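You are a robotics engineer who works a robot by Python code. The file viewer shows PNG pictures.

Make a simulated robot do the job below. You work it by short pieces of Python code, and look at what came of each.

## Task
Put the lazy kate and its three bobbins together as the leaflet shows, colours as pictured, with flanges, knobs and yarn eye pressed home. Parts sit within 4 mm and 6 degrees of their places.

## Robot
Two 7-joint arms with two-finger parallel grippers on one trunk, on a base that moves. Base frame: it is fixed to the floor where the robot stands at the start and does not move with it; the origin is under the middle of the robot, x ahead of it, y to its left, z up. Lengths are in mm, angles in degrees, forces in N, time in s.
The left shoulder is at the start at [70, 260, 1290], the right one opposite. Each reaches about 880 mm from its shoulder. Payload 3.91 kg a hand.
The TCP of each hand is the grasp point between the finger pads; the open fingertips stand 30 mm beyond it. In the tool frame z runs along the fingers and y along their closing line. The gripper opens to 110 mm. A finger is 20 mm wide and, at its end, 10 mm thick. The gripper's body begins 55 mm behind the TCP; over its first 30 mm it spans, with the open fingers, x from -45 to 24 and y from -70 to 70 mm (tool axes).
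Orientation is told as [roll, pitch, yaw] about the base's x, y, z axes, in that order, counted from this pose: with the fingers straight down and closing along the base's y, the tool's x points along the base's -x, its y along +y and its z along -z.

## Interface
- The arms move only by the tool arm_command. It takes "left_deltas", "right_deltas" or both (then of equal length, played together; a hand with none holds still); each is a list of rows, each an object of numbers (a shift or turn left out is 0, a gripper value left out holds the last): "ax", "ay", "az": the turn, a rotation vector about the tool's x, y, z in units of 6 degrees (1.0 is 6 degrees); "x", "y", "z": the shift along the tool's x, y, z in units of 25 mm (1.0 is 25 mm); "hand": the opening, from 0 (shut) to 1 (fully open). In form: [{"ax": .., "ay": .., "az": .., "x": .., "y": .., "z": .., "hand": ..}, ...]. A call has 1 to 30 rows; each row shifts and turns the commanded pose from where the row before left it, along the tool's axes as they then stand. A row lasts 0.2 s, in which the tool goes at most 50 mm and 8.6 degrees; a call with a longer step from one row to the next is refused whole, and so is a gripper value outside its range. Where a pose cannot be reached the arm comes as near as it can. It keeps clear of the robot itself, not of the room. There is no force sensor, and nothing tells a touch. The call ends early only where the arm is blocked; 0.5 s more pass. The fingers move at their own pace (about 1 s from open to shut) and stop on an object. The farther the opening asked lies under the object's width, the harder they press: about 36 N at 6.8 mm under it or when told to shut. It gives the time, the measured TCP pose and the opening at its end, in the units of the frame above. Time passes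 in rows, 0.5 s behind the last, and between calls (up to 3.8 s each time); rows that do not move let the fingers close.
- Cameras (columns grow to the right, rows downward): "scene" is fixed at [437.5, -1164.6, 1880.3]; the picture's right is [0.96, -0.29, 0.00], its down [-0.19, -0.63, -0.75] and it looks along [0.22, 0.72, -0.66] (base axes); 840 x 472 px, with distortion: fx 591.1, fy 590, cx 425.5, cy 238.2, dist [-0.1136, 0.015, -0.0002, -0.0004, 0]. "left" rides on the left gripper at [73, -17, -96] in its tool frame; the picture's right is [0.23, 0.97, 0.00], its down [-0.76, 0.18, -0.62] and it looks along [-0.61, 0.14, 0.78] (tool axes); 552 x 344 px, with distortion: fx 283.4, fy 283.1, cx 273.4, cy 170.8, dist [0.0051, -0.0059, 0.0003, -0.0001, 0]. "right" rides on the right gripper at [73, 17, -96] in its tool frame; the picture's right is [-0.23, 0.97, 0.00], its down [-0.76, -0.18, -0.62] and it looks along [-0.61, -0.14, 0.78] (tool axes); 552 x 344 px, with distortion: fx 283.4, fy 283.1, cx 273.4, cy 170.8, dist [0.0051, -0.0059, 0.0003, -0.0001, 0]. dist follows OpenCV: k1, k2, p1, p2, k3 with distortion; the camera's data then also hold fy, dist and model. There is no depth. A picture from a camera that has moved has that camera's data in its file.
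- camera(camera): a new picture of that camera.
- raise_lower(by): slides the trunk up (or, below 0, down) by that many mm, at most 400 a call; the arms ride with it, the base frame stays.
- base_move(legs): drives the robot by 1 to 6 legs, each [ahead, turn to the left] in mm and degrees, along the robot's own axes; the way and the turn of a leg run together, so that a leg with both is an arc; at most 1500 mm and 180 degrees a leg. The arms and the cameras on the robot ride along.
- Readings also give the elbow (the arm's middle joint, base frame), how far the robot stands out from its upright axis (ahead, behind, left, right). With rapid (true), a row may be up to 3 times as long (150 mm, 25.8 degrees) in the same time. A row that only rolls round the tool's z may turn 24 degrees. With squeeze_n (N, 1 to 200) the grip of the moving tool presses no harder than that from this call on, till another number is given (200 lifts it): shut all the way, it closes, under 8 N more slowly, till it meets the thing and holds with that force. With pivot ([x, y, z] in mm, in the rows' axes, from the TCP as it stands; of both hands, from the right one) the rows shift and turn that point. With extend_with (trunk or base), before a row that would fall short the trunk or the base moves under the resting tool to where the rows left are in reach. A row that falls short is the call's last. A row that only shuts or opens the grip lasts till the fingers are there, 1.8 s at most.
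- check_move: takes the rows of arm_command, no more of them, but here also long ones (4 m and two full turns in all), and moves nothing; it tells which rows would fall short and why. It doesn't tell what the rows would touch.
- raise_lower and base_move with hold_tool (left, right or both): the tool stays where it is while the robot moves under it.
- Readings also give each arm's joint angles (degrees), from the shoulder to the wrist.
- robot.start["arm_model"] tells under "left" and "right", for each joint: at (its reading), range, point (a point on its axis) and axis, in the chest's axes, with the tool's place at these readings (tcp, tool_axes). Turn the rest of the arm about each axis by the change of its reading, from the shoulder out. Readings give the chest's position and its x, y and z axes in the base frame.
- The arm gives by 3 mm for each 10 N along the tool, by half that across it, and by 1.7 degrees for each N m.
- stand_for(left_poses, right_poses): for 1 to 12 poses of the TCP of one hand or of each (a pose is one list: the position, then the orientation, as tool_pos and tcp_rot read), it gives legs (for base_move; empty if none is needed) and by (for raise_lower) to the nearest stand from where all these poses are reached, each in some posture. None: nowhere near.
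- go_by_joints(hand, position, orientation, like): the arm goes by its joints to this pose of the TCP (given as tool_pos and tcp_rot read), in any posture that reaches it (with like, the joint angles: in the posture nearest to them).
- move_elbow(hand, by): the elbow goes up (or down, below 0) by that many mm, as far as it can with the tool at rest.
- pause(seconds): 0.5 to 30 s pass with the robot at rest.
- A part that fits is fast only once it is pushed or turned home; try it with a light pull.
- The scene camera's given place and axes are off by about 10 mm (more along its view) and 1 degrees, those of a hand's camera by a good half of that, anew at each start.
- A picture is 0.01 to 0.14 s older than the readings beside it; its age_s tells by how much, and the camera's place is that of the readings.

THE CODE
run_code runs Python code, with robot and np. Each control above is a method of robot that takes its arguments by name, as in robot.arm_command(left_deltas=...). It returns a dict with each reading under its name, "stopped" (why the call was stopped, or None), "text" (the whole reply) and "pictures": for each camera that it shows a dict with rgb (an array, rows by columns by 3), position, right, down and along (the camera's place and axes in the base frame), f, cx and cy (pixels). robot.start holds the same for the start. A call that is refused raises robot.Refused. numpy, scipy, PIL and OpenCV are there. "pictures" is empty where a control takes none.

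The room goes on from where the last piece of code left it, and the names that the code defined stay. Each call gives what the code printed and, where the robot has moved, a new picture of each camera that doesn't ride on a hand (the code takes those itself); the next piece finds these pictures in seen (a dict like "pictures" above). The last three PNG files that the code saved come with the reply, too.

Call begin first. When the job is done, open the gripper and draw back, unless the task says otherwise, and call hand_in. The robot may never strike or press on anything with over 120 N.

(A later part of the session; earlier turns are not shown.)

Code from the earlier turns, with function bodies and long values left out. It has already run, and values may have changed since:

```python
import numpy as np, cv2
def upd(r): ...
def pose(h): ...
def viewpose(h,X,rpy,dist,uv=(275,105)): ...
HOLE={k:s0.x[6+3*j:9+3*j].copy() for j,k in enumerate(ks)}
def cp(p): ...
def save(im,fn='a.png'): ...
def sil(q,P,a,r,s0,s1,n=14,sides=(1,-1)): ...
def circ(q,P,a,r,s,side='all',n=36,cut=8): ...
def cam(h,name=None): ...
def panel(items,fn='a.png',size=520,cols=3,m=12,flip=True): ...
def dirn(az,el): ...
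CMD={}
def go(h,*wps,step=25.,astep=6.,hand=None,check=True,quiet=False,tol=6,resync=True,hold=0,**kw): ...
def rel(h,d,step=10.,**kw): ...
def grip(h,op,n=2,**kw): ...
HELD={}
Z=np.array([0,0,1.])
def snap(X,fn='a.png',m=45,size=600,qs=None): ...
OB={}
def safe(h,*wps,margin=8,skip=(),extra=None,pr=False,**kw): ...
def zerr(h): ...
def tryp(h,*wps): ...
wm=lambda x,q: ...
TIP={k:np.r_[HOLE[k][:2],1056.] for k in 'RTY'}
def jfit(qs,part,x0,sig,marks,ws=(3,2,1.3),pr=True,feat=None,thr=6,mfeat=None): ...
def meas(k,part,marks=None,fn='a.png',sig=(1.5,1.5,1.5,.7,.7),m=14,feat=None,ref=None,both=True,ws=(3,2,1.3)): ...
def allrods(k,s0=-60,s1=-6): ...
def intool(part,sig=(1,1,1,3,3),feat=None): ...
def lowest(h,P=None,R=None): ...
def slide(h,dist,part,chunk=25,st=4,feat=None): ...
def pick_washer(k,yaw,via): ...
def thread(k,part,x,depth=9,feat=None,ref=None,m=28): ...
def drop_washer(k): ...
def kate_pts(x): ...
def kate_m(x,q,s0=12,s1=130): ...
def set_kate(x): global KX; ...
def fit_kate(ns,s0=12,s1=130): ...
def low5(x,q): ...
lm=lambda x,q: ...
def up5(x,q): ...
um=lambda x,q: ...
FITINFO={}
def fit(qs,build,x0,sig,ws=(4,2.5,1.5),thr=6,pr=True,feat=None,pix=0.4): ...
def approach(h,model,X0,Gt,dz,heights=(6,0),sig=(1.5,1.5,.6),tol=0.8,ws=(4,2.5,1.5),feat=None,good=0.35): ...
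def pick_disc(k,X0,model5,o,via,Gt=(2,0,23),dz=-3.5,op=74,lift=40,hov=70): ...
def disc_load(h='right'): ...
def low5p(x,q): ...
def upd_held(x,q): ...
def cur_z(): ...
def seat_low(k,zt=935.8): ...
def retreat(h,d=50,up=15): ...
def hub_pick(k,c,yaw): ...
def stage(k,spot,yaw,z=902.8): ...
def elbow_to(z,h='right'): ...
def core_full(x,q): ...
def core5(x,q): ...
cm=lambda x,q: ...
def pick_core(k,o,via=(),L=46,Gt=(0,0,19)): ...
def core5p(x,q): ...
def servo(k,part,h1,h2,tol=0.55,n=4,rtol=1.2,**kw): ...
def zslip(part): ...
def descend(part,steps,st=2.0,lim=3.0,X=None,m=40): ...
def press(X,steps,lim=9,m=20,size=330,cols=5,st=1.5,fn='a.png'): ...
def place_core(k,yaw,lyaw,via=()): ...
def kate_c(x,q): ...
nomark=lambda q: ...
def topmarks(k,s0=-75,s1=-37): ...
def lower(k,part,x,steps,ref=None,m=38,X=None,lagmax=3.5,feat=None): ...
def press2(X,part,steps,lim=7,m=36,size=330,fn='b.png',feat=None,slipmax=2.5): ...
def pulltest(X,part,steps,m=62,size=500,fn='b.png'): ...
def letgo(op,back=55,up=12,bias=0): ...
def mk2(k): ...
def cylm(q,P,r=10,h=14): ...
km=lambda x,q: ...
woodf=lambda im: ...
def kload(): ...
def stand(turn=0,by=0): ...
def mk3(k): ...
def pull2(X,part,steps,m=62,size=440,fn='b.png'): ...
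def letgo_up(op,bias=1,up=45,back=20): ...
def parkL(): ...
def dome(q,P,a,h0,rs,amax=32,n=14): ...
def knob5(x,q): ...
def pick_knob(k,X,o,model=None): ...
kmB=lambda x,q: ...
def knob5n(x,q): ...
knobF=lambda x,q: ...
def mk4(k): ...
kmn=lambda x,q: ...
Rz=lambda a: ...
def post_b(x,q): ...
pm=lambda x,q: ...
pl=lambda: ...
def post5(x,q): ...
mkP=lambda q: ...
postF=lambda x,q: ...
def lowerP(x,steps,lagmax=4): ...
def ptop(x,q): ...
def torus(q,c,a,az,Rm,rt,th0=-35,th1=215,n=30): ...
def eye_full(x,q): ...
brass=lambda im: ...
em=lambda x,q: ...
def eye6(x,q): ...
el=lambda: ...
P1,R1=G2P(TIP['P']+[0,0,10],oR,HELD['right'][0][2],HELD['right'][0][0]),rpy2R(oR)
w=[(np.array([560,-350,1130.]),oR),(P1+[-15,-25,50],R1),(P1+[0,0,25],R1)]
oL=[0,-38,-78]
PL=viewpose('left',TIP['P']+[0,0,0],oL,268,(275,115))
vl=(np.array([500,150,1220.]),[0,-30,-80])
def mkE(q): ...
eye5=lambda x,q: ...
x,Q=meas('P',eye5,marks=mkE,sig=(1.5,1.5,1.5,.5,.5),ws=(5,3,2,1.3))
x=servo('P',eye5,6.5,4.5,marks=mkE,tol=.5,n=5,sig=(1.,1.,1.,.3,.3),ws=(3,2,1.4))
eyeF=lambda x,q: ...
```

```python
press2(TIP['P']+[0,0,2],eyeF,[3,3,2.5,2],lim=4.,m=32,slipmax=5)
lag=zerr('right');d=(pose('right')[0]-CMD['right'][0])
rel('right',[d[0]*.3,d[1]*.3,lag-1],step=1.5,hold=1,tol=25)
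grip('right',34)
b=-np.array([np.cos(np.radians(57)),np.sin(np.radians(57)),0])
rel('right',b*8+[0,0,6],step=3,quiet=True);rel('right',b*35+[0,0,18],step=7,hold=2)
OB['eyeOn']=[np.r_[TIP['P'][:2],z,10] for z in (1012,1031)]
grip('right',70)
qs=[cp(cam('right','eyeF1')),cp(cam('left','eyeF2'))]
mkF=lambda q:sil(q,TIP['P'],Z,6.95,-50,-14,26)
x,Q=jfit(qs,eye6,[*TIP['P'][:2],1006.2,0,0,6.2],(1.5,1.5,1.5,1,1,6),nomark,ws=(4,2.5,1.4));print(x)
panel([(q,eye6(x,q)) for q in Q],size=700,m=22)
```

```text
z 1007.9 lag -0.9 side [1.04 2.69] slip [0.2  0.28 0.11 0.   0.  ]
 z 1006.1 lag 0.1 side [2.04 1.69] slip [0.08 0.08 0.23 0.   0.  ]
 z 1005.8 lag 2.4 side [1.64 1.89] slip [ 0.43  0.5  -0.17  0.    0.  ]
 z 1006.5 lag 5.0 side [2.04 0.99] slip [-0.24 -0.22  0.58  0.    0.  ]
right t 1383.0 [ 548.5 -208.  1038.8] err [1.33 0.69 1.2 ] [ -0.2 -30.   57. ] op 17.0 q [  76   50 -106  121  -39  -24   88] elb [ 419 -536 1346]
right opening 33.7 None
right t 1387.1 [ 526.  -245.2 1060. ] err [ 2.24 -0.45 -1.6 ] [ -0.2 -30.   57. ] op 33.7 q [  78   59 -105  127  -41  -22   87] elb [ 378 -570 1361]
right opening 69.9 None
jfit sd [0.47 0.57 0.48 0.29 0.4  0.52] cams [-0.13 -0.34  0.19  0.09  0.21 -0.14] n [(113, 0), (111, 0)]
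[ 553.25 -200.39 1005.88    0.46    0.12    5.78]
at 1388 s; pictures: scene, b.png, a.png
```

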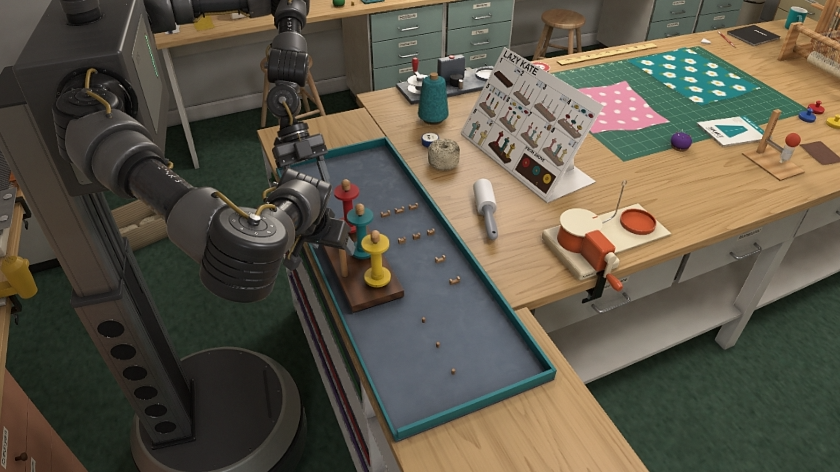

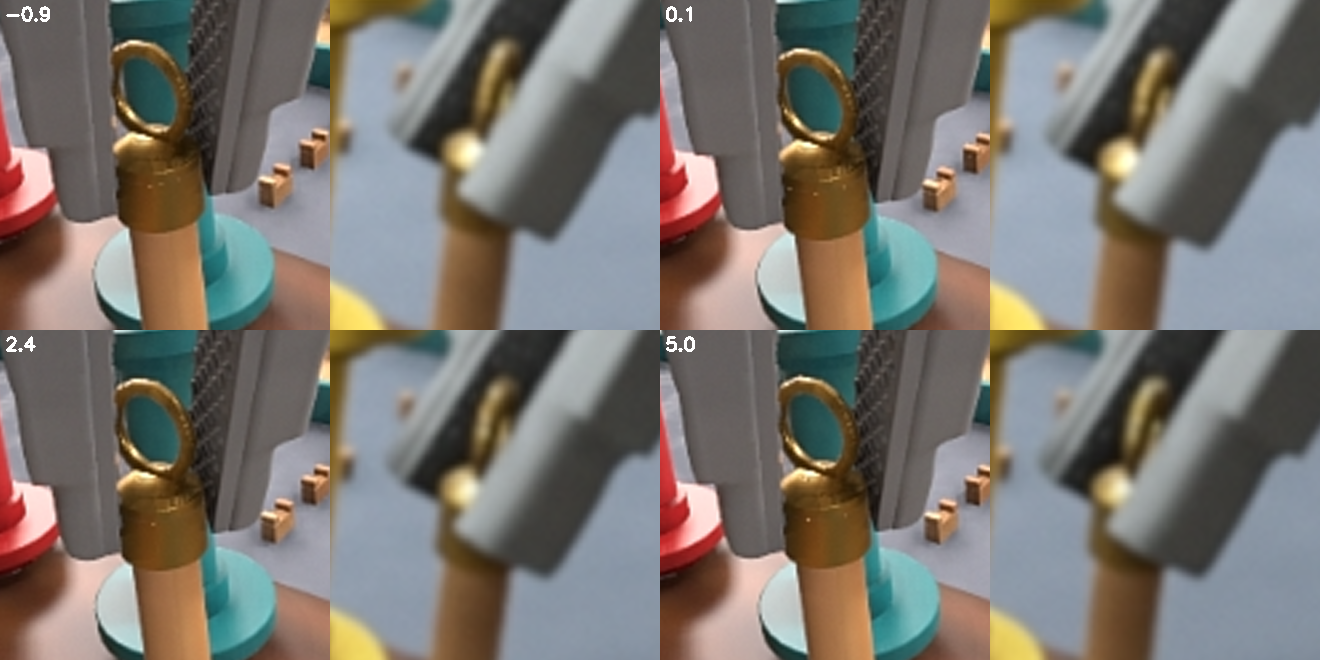

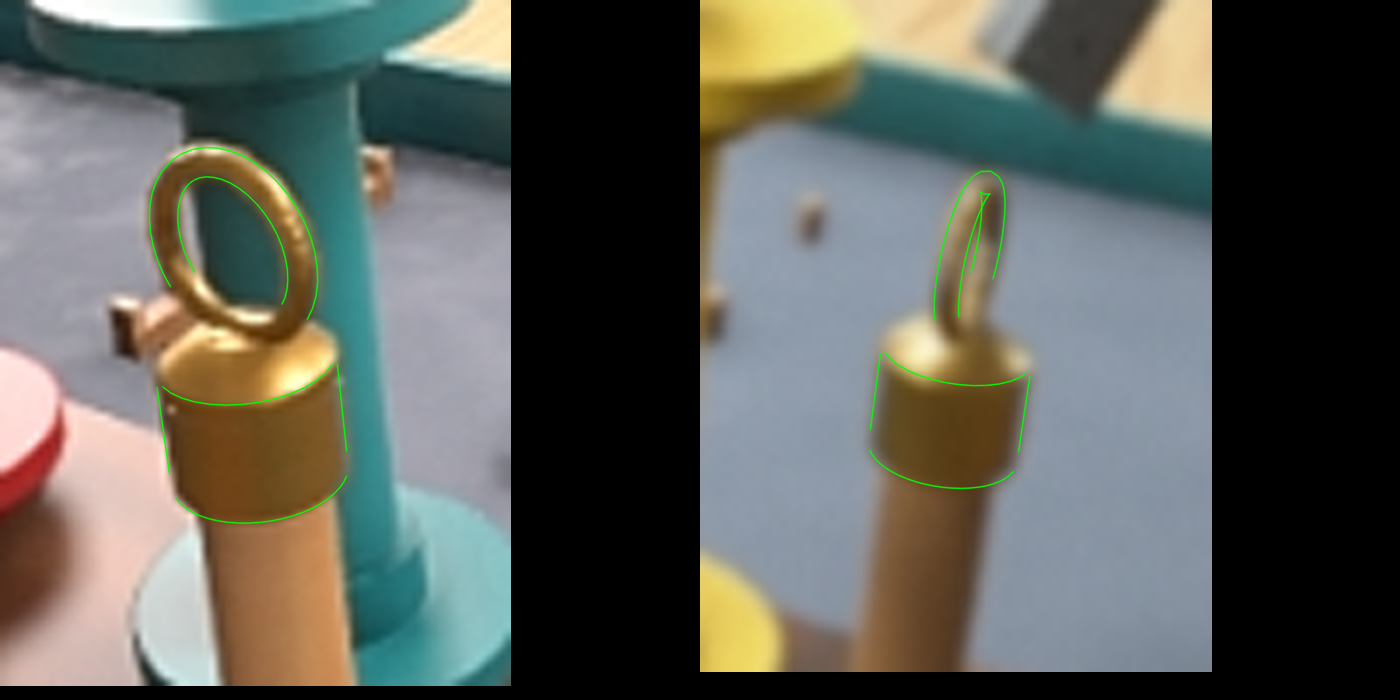

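```python
safe('left',(CMD['left'][0]+[-10,30,50],None),(np.array([500,150,1220.]),[0,-30,-80]),(np.array([520,380,1260.]),[0,-30,-88]),step=22,hand=110)
grip('right',100)
o=[0,-44,32];P=viewpose('right',np.array([600,-160,985.]),o,300,(275,112));print(P)
w=[(CMD['right'][0]+[-30,-20,15],[0,-35,50]),(P,o)]
print(tryp('right',*w));safe('right',*w,step=12,astep=4,hold=2,pr=True,margin=15)
q=cp(cam('right','fin1'));save(cv2.resize(q['rgb'][::-1,::-1],None,fx=3,fy=3,interpolation=cv2.INTER_CUBIC),'a.png')
```

```text
left t 1393.6 [ 519.1  380.1 1258.8] err [-0.9  0.1 -1.2] [  0.2 -30.1 -87.8] op 110.0 q [ 128   74 -121  118  -66   31   52] elb [ 290  616 1490]
right opening 99.8 None
[ 457.91 -235.7  1066.5 ]
every row is in reach
  clr finger:21(upYon) body:86(knobYon) cam:176(eyeOn) wrist:140(knobYon) arm:180(knobYon)
  clr finger:57(upYon) body:124(knobYon) cam:202(eyeOn) wrist:167(eyeOn) arm:211(eyeOn)
right t 1397.4 [ 459.7 -233.9 1066.3] err [ 1.79  1.8  -0.2 ] [  0.  -44.1  31.9] op 99.8 q [  47   66 -101  143    6  -54   64] elb [ 293 -593 1296]
at 1397 s; pictures: scene, a.png
```

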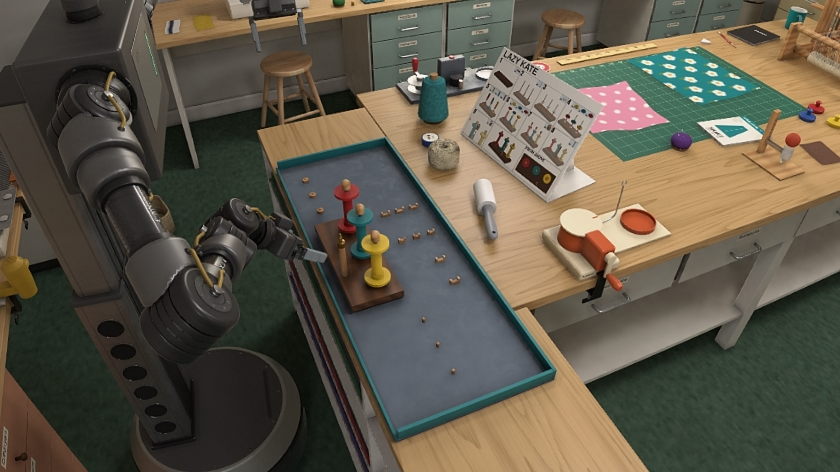

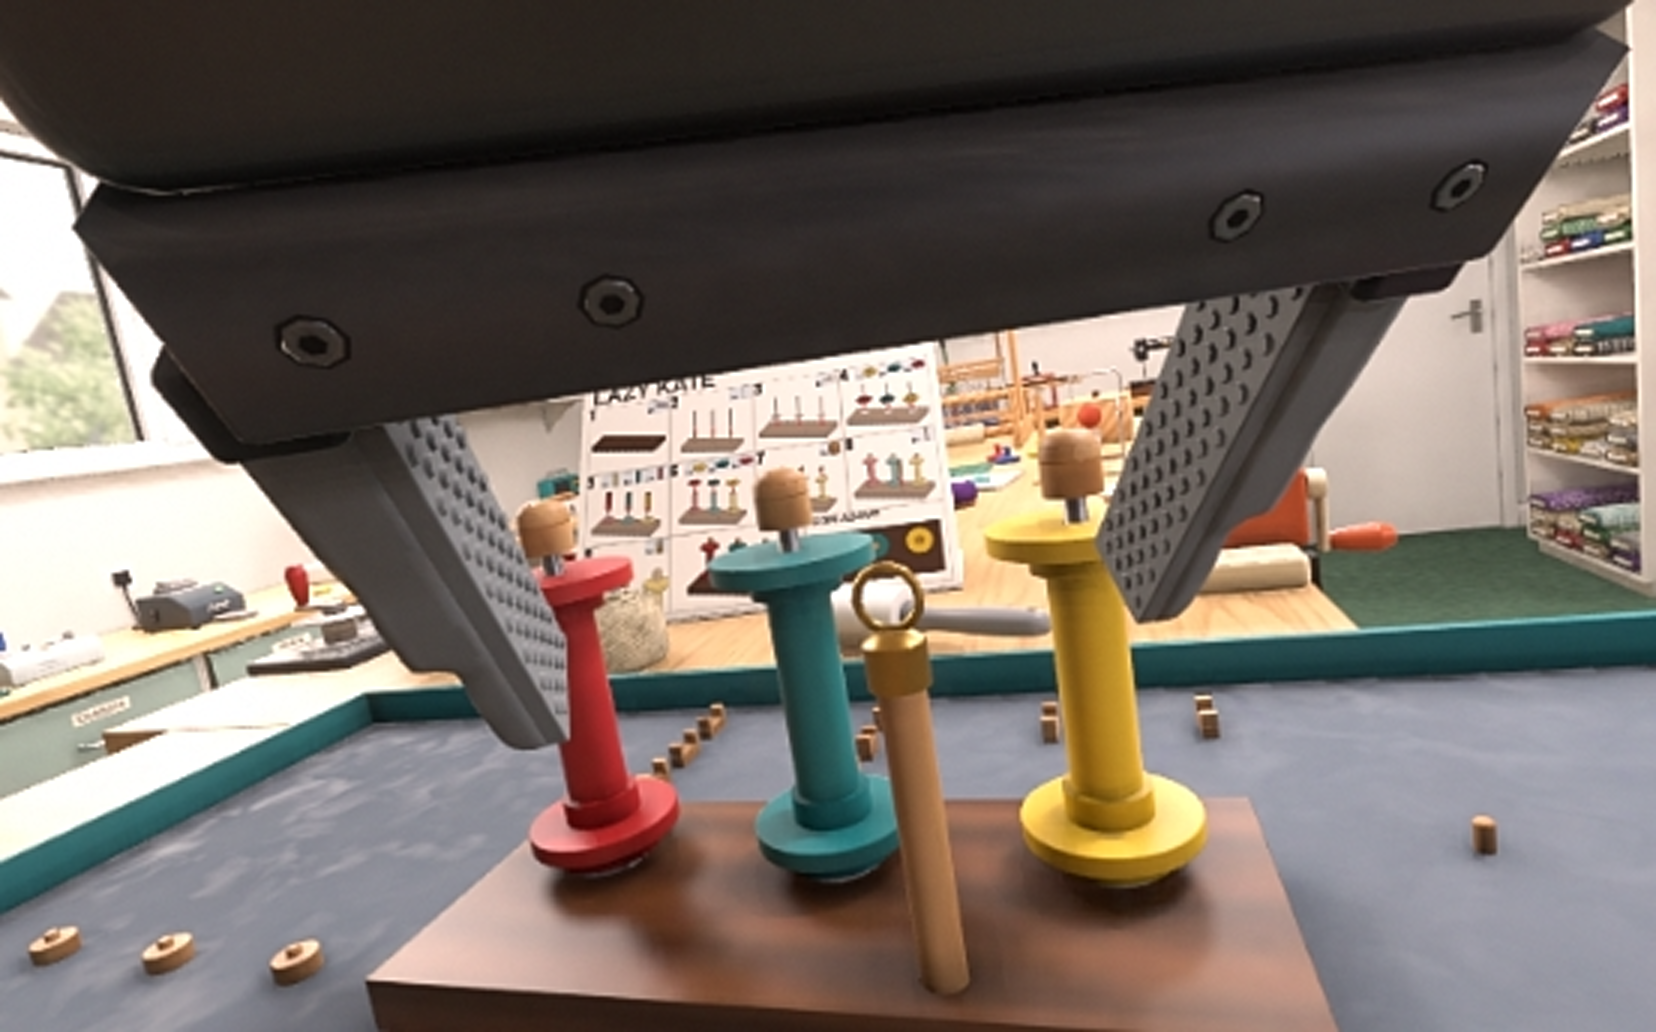

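```python
w=[(CMD['right'][0]+[8,8,-85],[0,-46,32])]
print(tryp('right',*w));safe('right',*w,step=10,hold=2,pr=True,margin=15)
q2=cp(cam('right','fin2'))
for k in 'RTY':
    def bob(x,q):
        P=np.r_[x[:2],0.]
        return circ(q,P,Z,30,x[2],'near',40,10)+circ(q,P,Z,30,x[2]-7,'near',40,20)+sil(q,P,Z,11.9,955,1010,16)+circ(q,P,Z,30,x[3]-7,'near',40,20)+circ(q,P,Z,30,x[3],'near',40,20)
    x=fit([q,q2],bob,[*HOLE[k][:2],936.6,1037],(2,2,2,2),ws=(3,2,1.3),pr=False);print(k,'xy off',x[:2]-HOLE[k][:2],'lower top %.1f upper top %.1f'%(x[2],x[3]),'good %.2f'%FITINFO['good'])
save(np.hstack([snap(HOLE[k]+[0,0,16],None,38,540,qs=[q2]) for k in 'RTY']),'a.png')
# base long edge direction
def edge_b(x,q):
    u=dirn(x[1]+90,0);v=dirn(x[1],0);c=HOLE['T']+v*x[0];return [np.array([c+u*s for s in np.linspace(-135,135,60)])]
x=fit([q,q2],edge_b,[-85,6.3],(8,2),ws=(8,4,2,1.5));print('front edge',x)
panel([(q,edge_b(x,q))],'b.png',size=1100,m=40)
```

```text
every row is in reach
  clr finger:50(rim) body:88(eyeOn) cam:177(rim) wrist:131(eyeOn) arm:170(eyeOn)
right t 1399.6 [ 465.7 -228.9  980.7] err [-0.21 -1.2  -0.8 ] [  0.  -45.9  32. ] op 99.8 q [ 32  60 -98 128  22 -44  48] elb [ 278 -573 1235]
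R xy off [4.   4.32] lower top 933.1 upper top 1036.5 good 0.97
T xy off [4.24 2.02] lower top 933.4 upper top 1036.4 good 0.76
Y xy off [4.13 1.14] lower top 933.7 upper top 1036.5 good 0.80
fit [-78.78   6.21] sd [0.12 0.07] n [43, 56] mad 0.40
front edge [-78.78   6.21]
at 1400 s; pictures: scene, a.png, b.png
```

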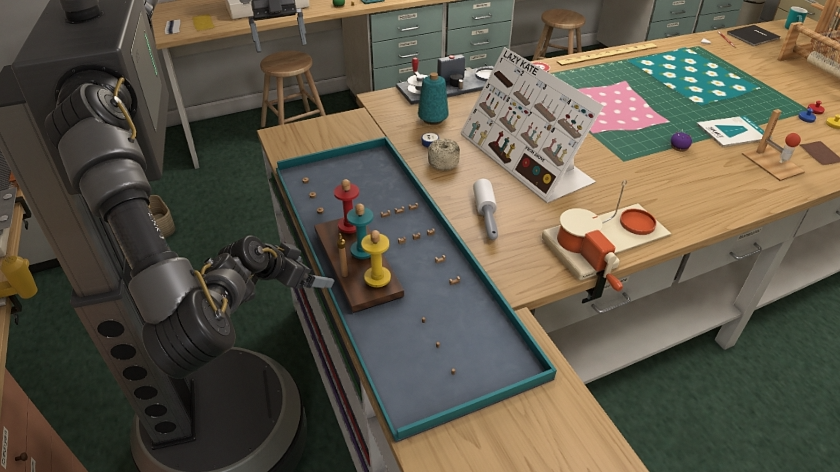

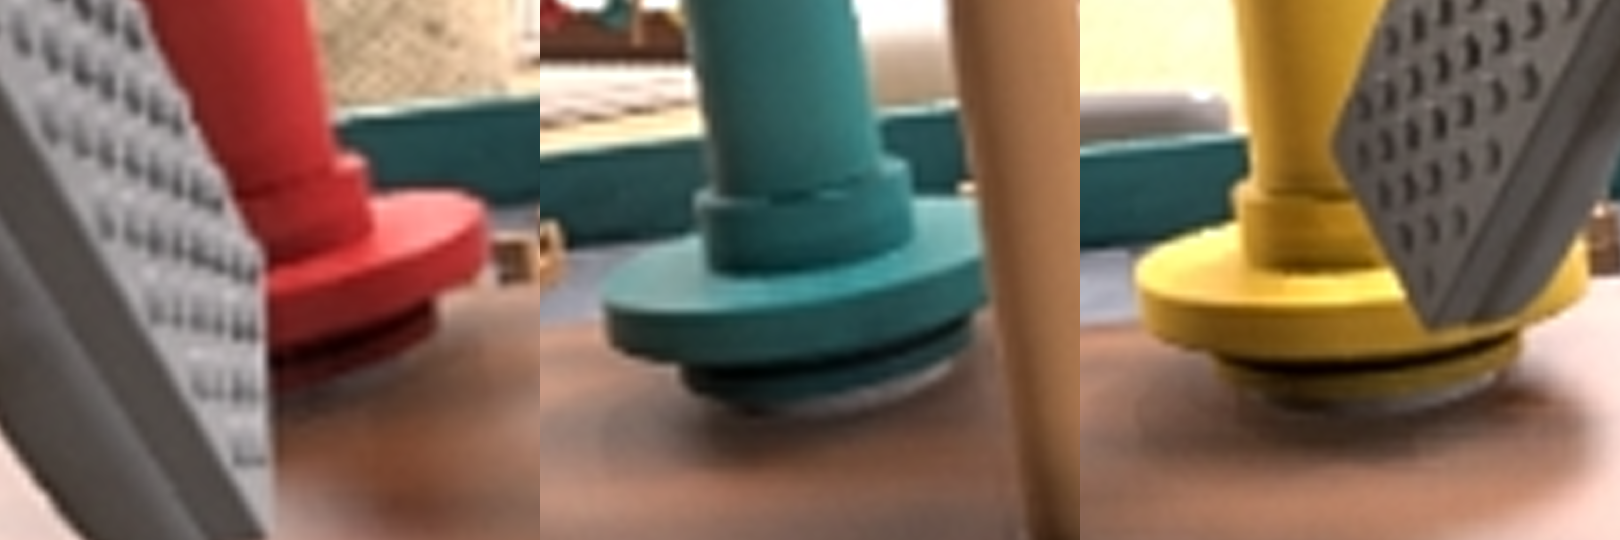

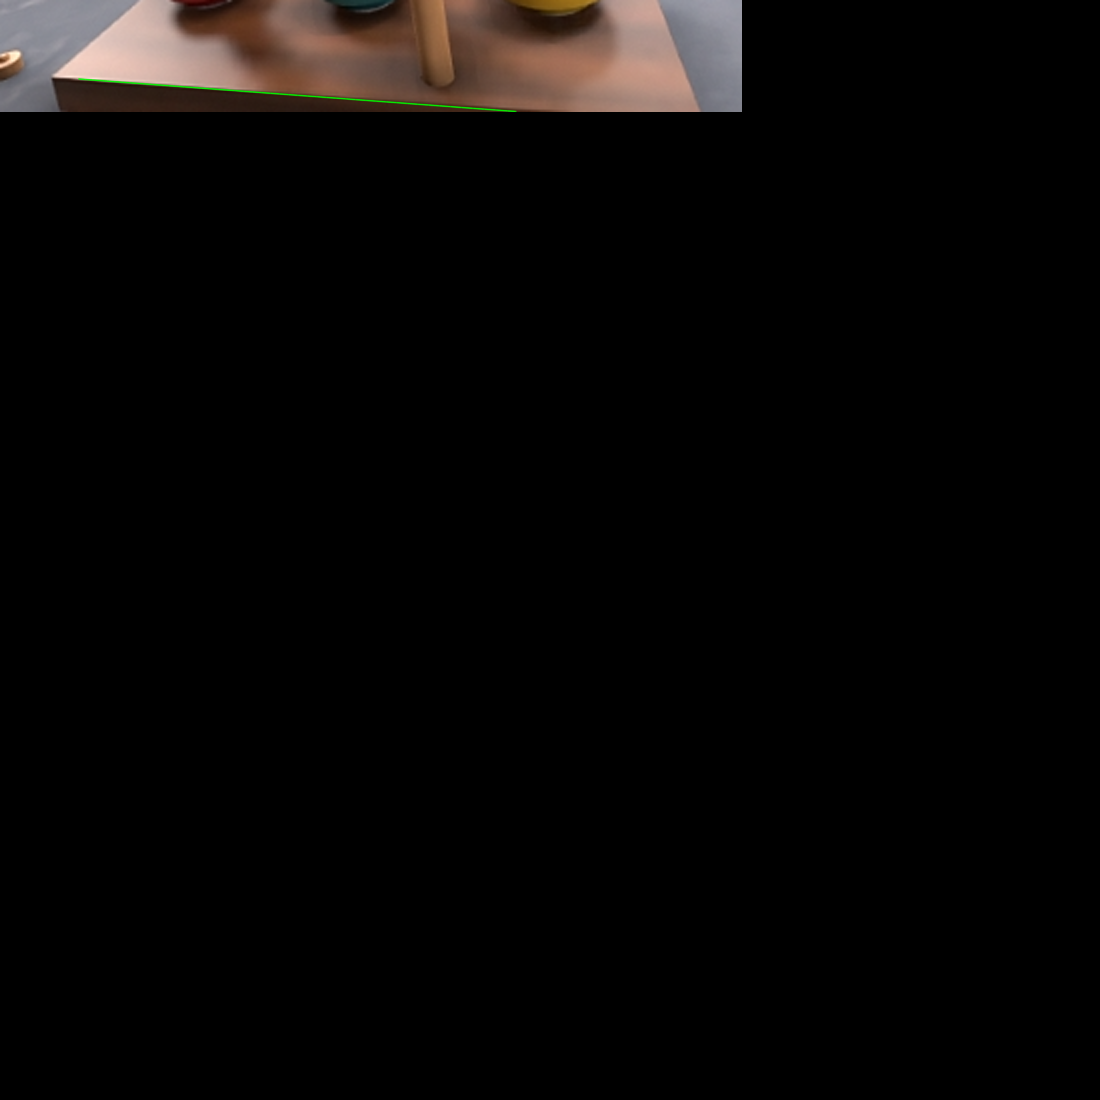

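```python
w=[(CMD['right'][0]+[-5,-40,70],[0,-42,35]),(np.array([480,-430,1180.]),[0,-32,30])]
print(tryp('right',*w));safe('right',*w,step=14,hold=2,pr=True,margin=15,hand=110)
r=upd(robot.pause(seconds=2));print(r['right_opening'],r['left_opening'],r['right_tool_pos'],r['left_tool_pos'])
s=cam('scene')['rgb'];s0=robot.start['pictures']['scene']['rgb']
save(np.hstack([cv2.resize(i[30:460,240:720],None,fx=1.7,fy=1.7,interpolation=cv2.INTER_CUBIC) for i in (s0,s)]),'a.png')
```

```text
every row is in reach
  clr finger:61(rim) body:95(eyeOn) cam:184(rim) wrist:137(eyeOn) arm:177(eyeOn)
  clr finger:92(eyeOn) body:146(eyeOn) cam:224(eyeOn) wrist:184(eyeOn) arm:228(eyeOn)
right t 1404.4 [ 481.3 -429.4 1180. ] err [1.3 0.6 0. ] [ -0.3 -32.   30. ] op 109.8 q [ 77  93 -81 136 -55  -9  99] elb [ 173 -640 1420]
109.8 110.0 [481.4, -429.2, 1179.9] [519.8, 379.2, 1259.9]
at 1406 s; pictures: scene, a.png
```

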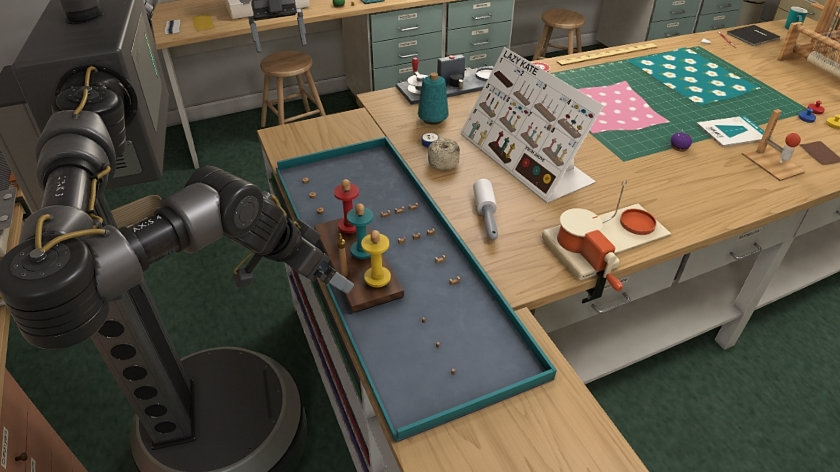

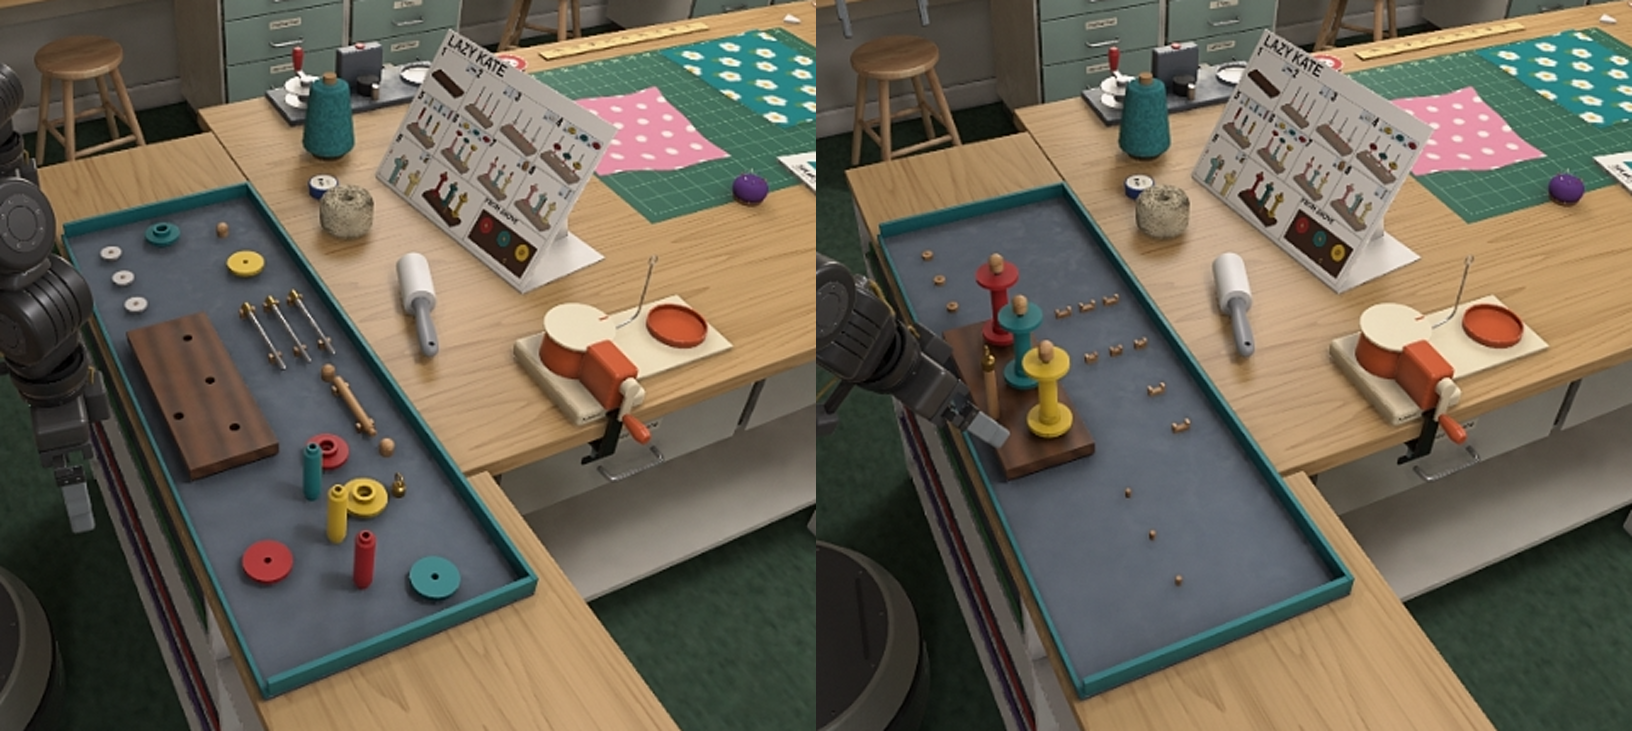

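Request:
hand_in()

```text
Handed in.
```

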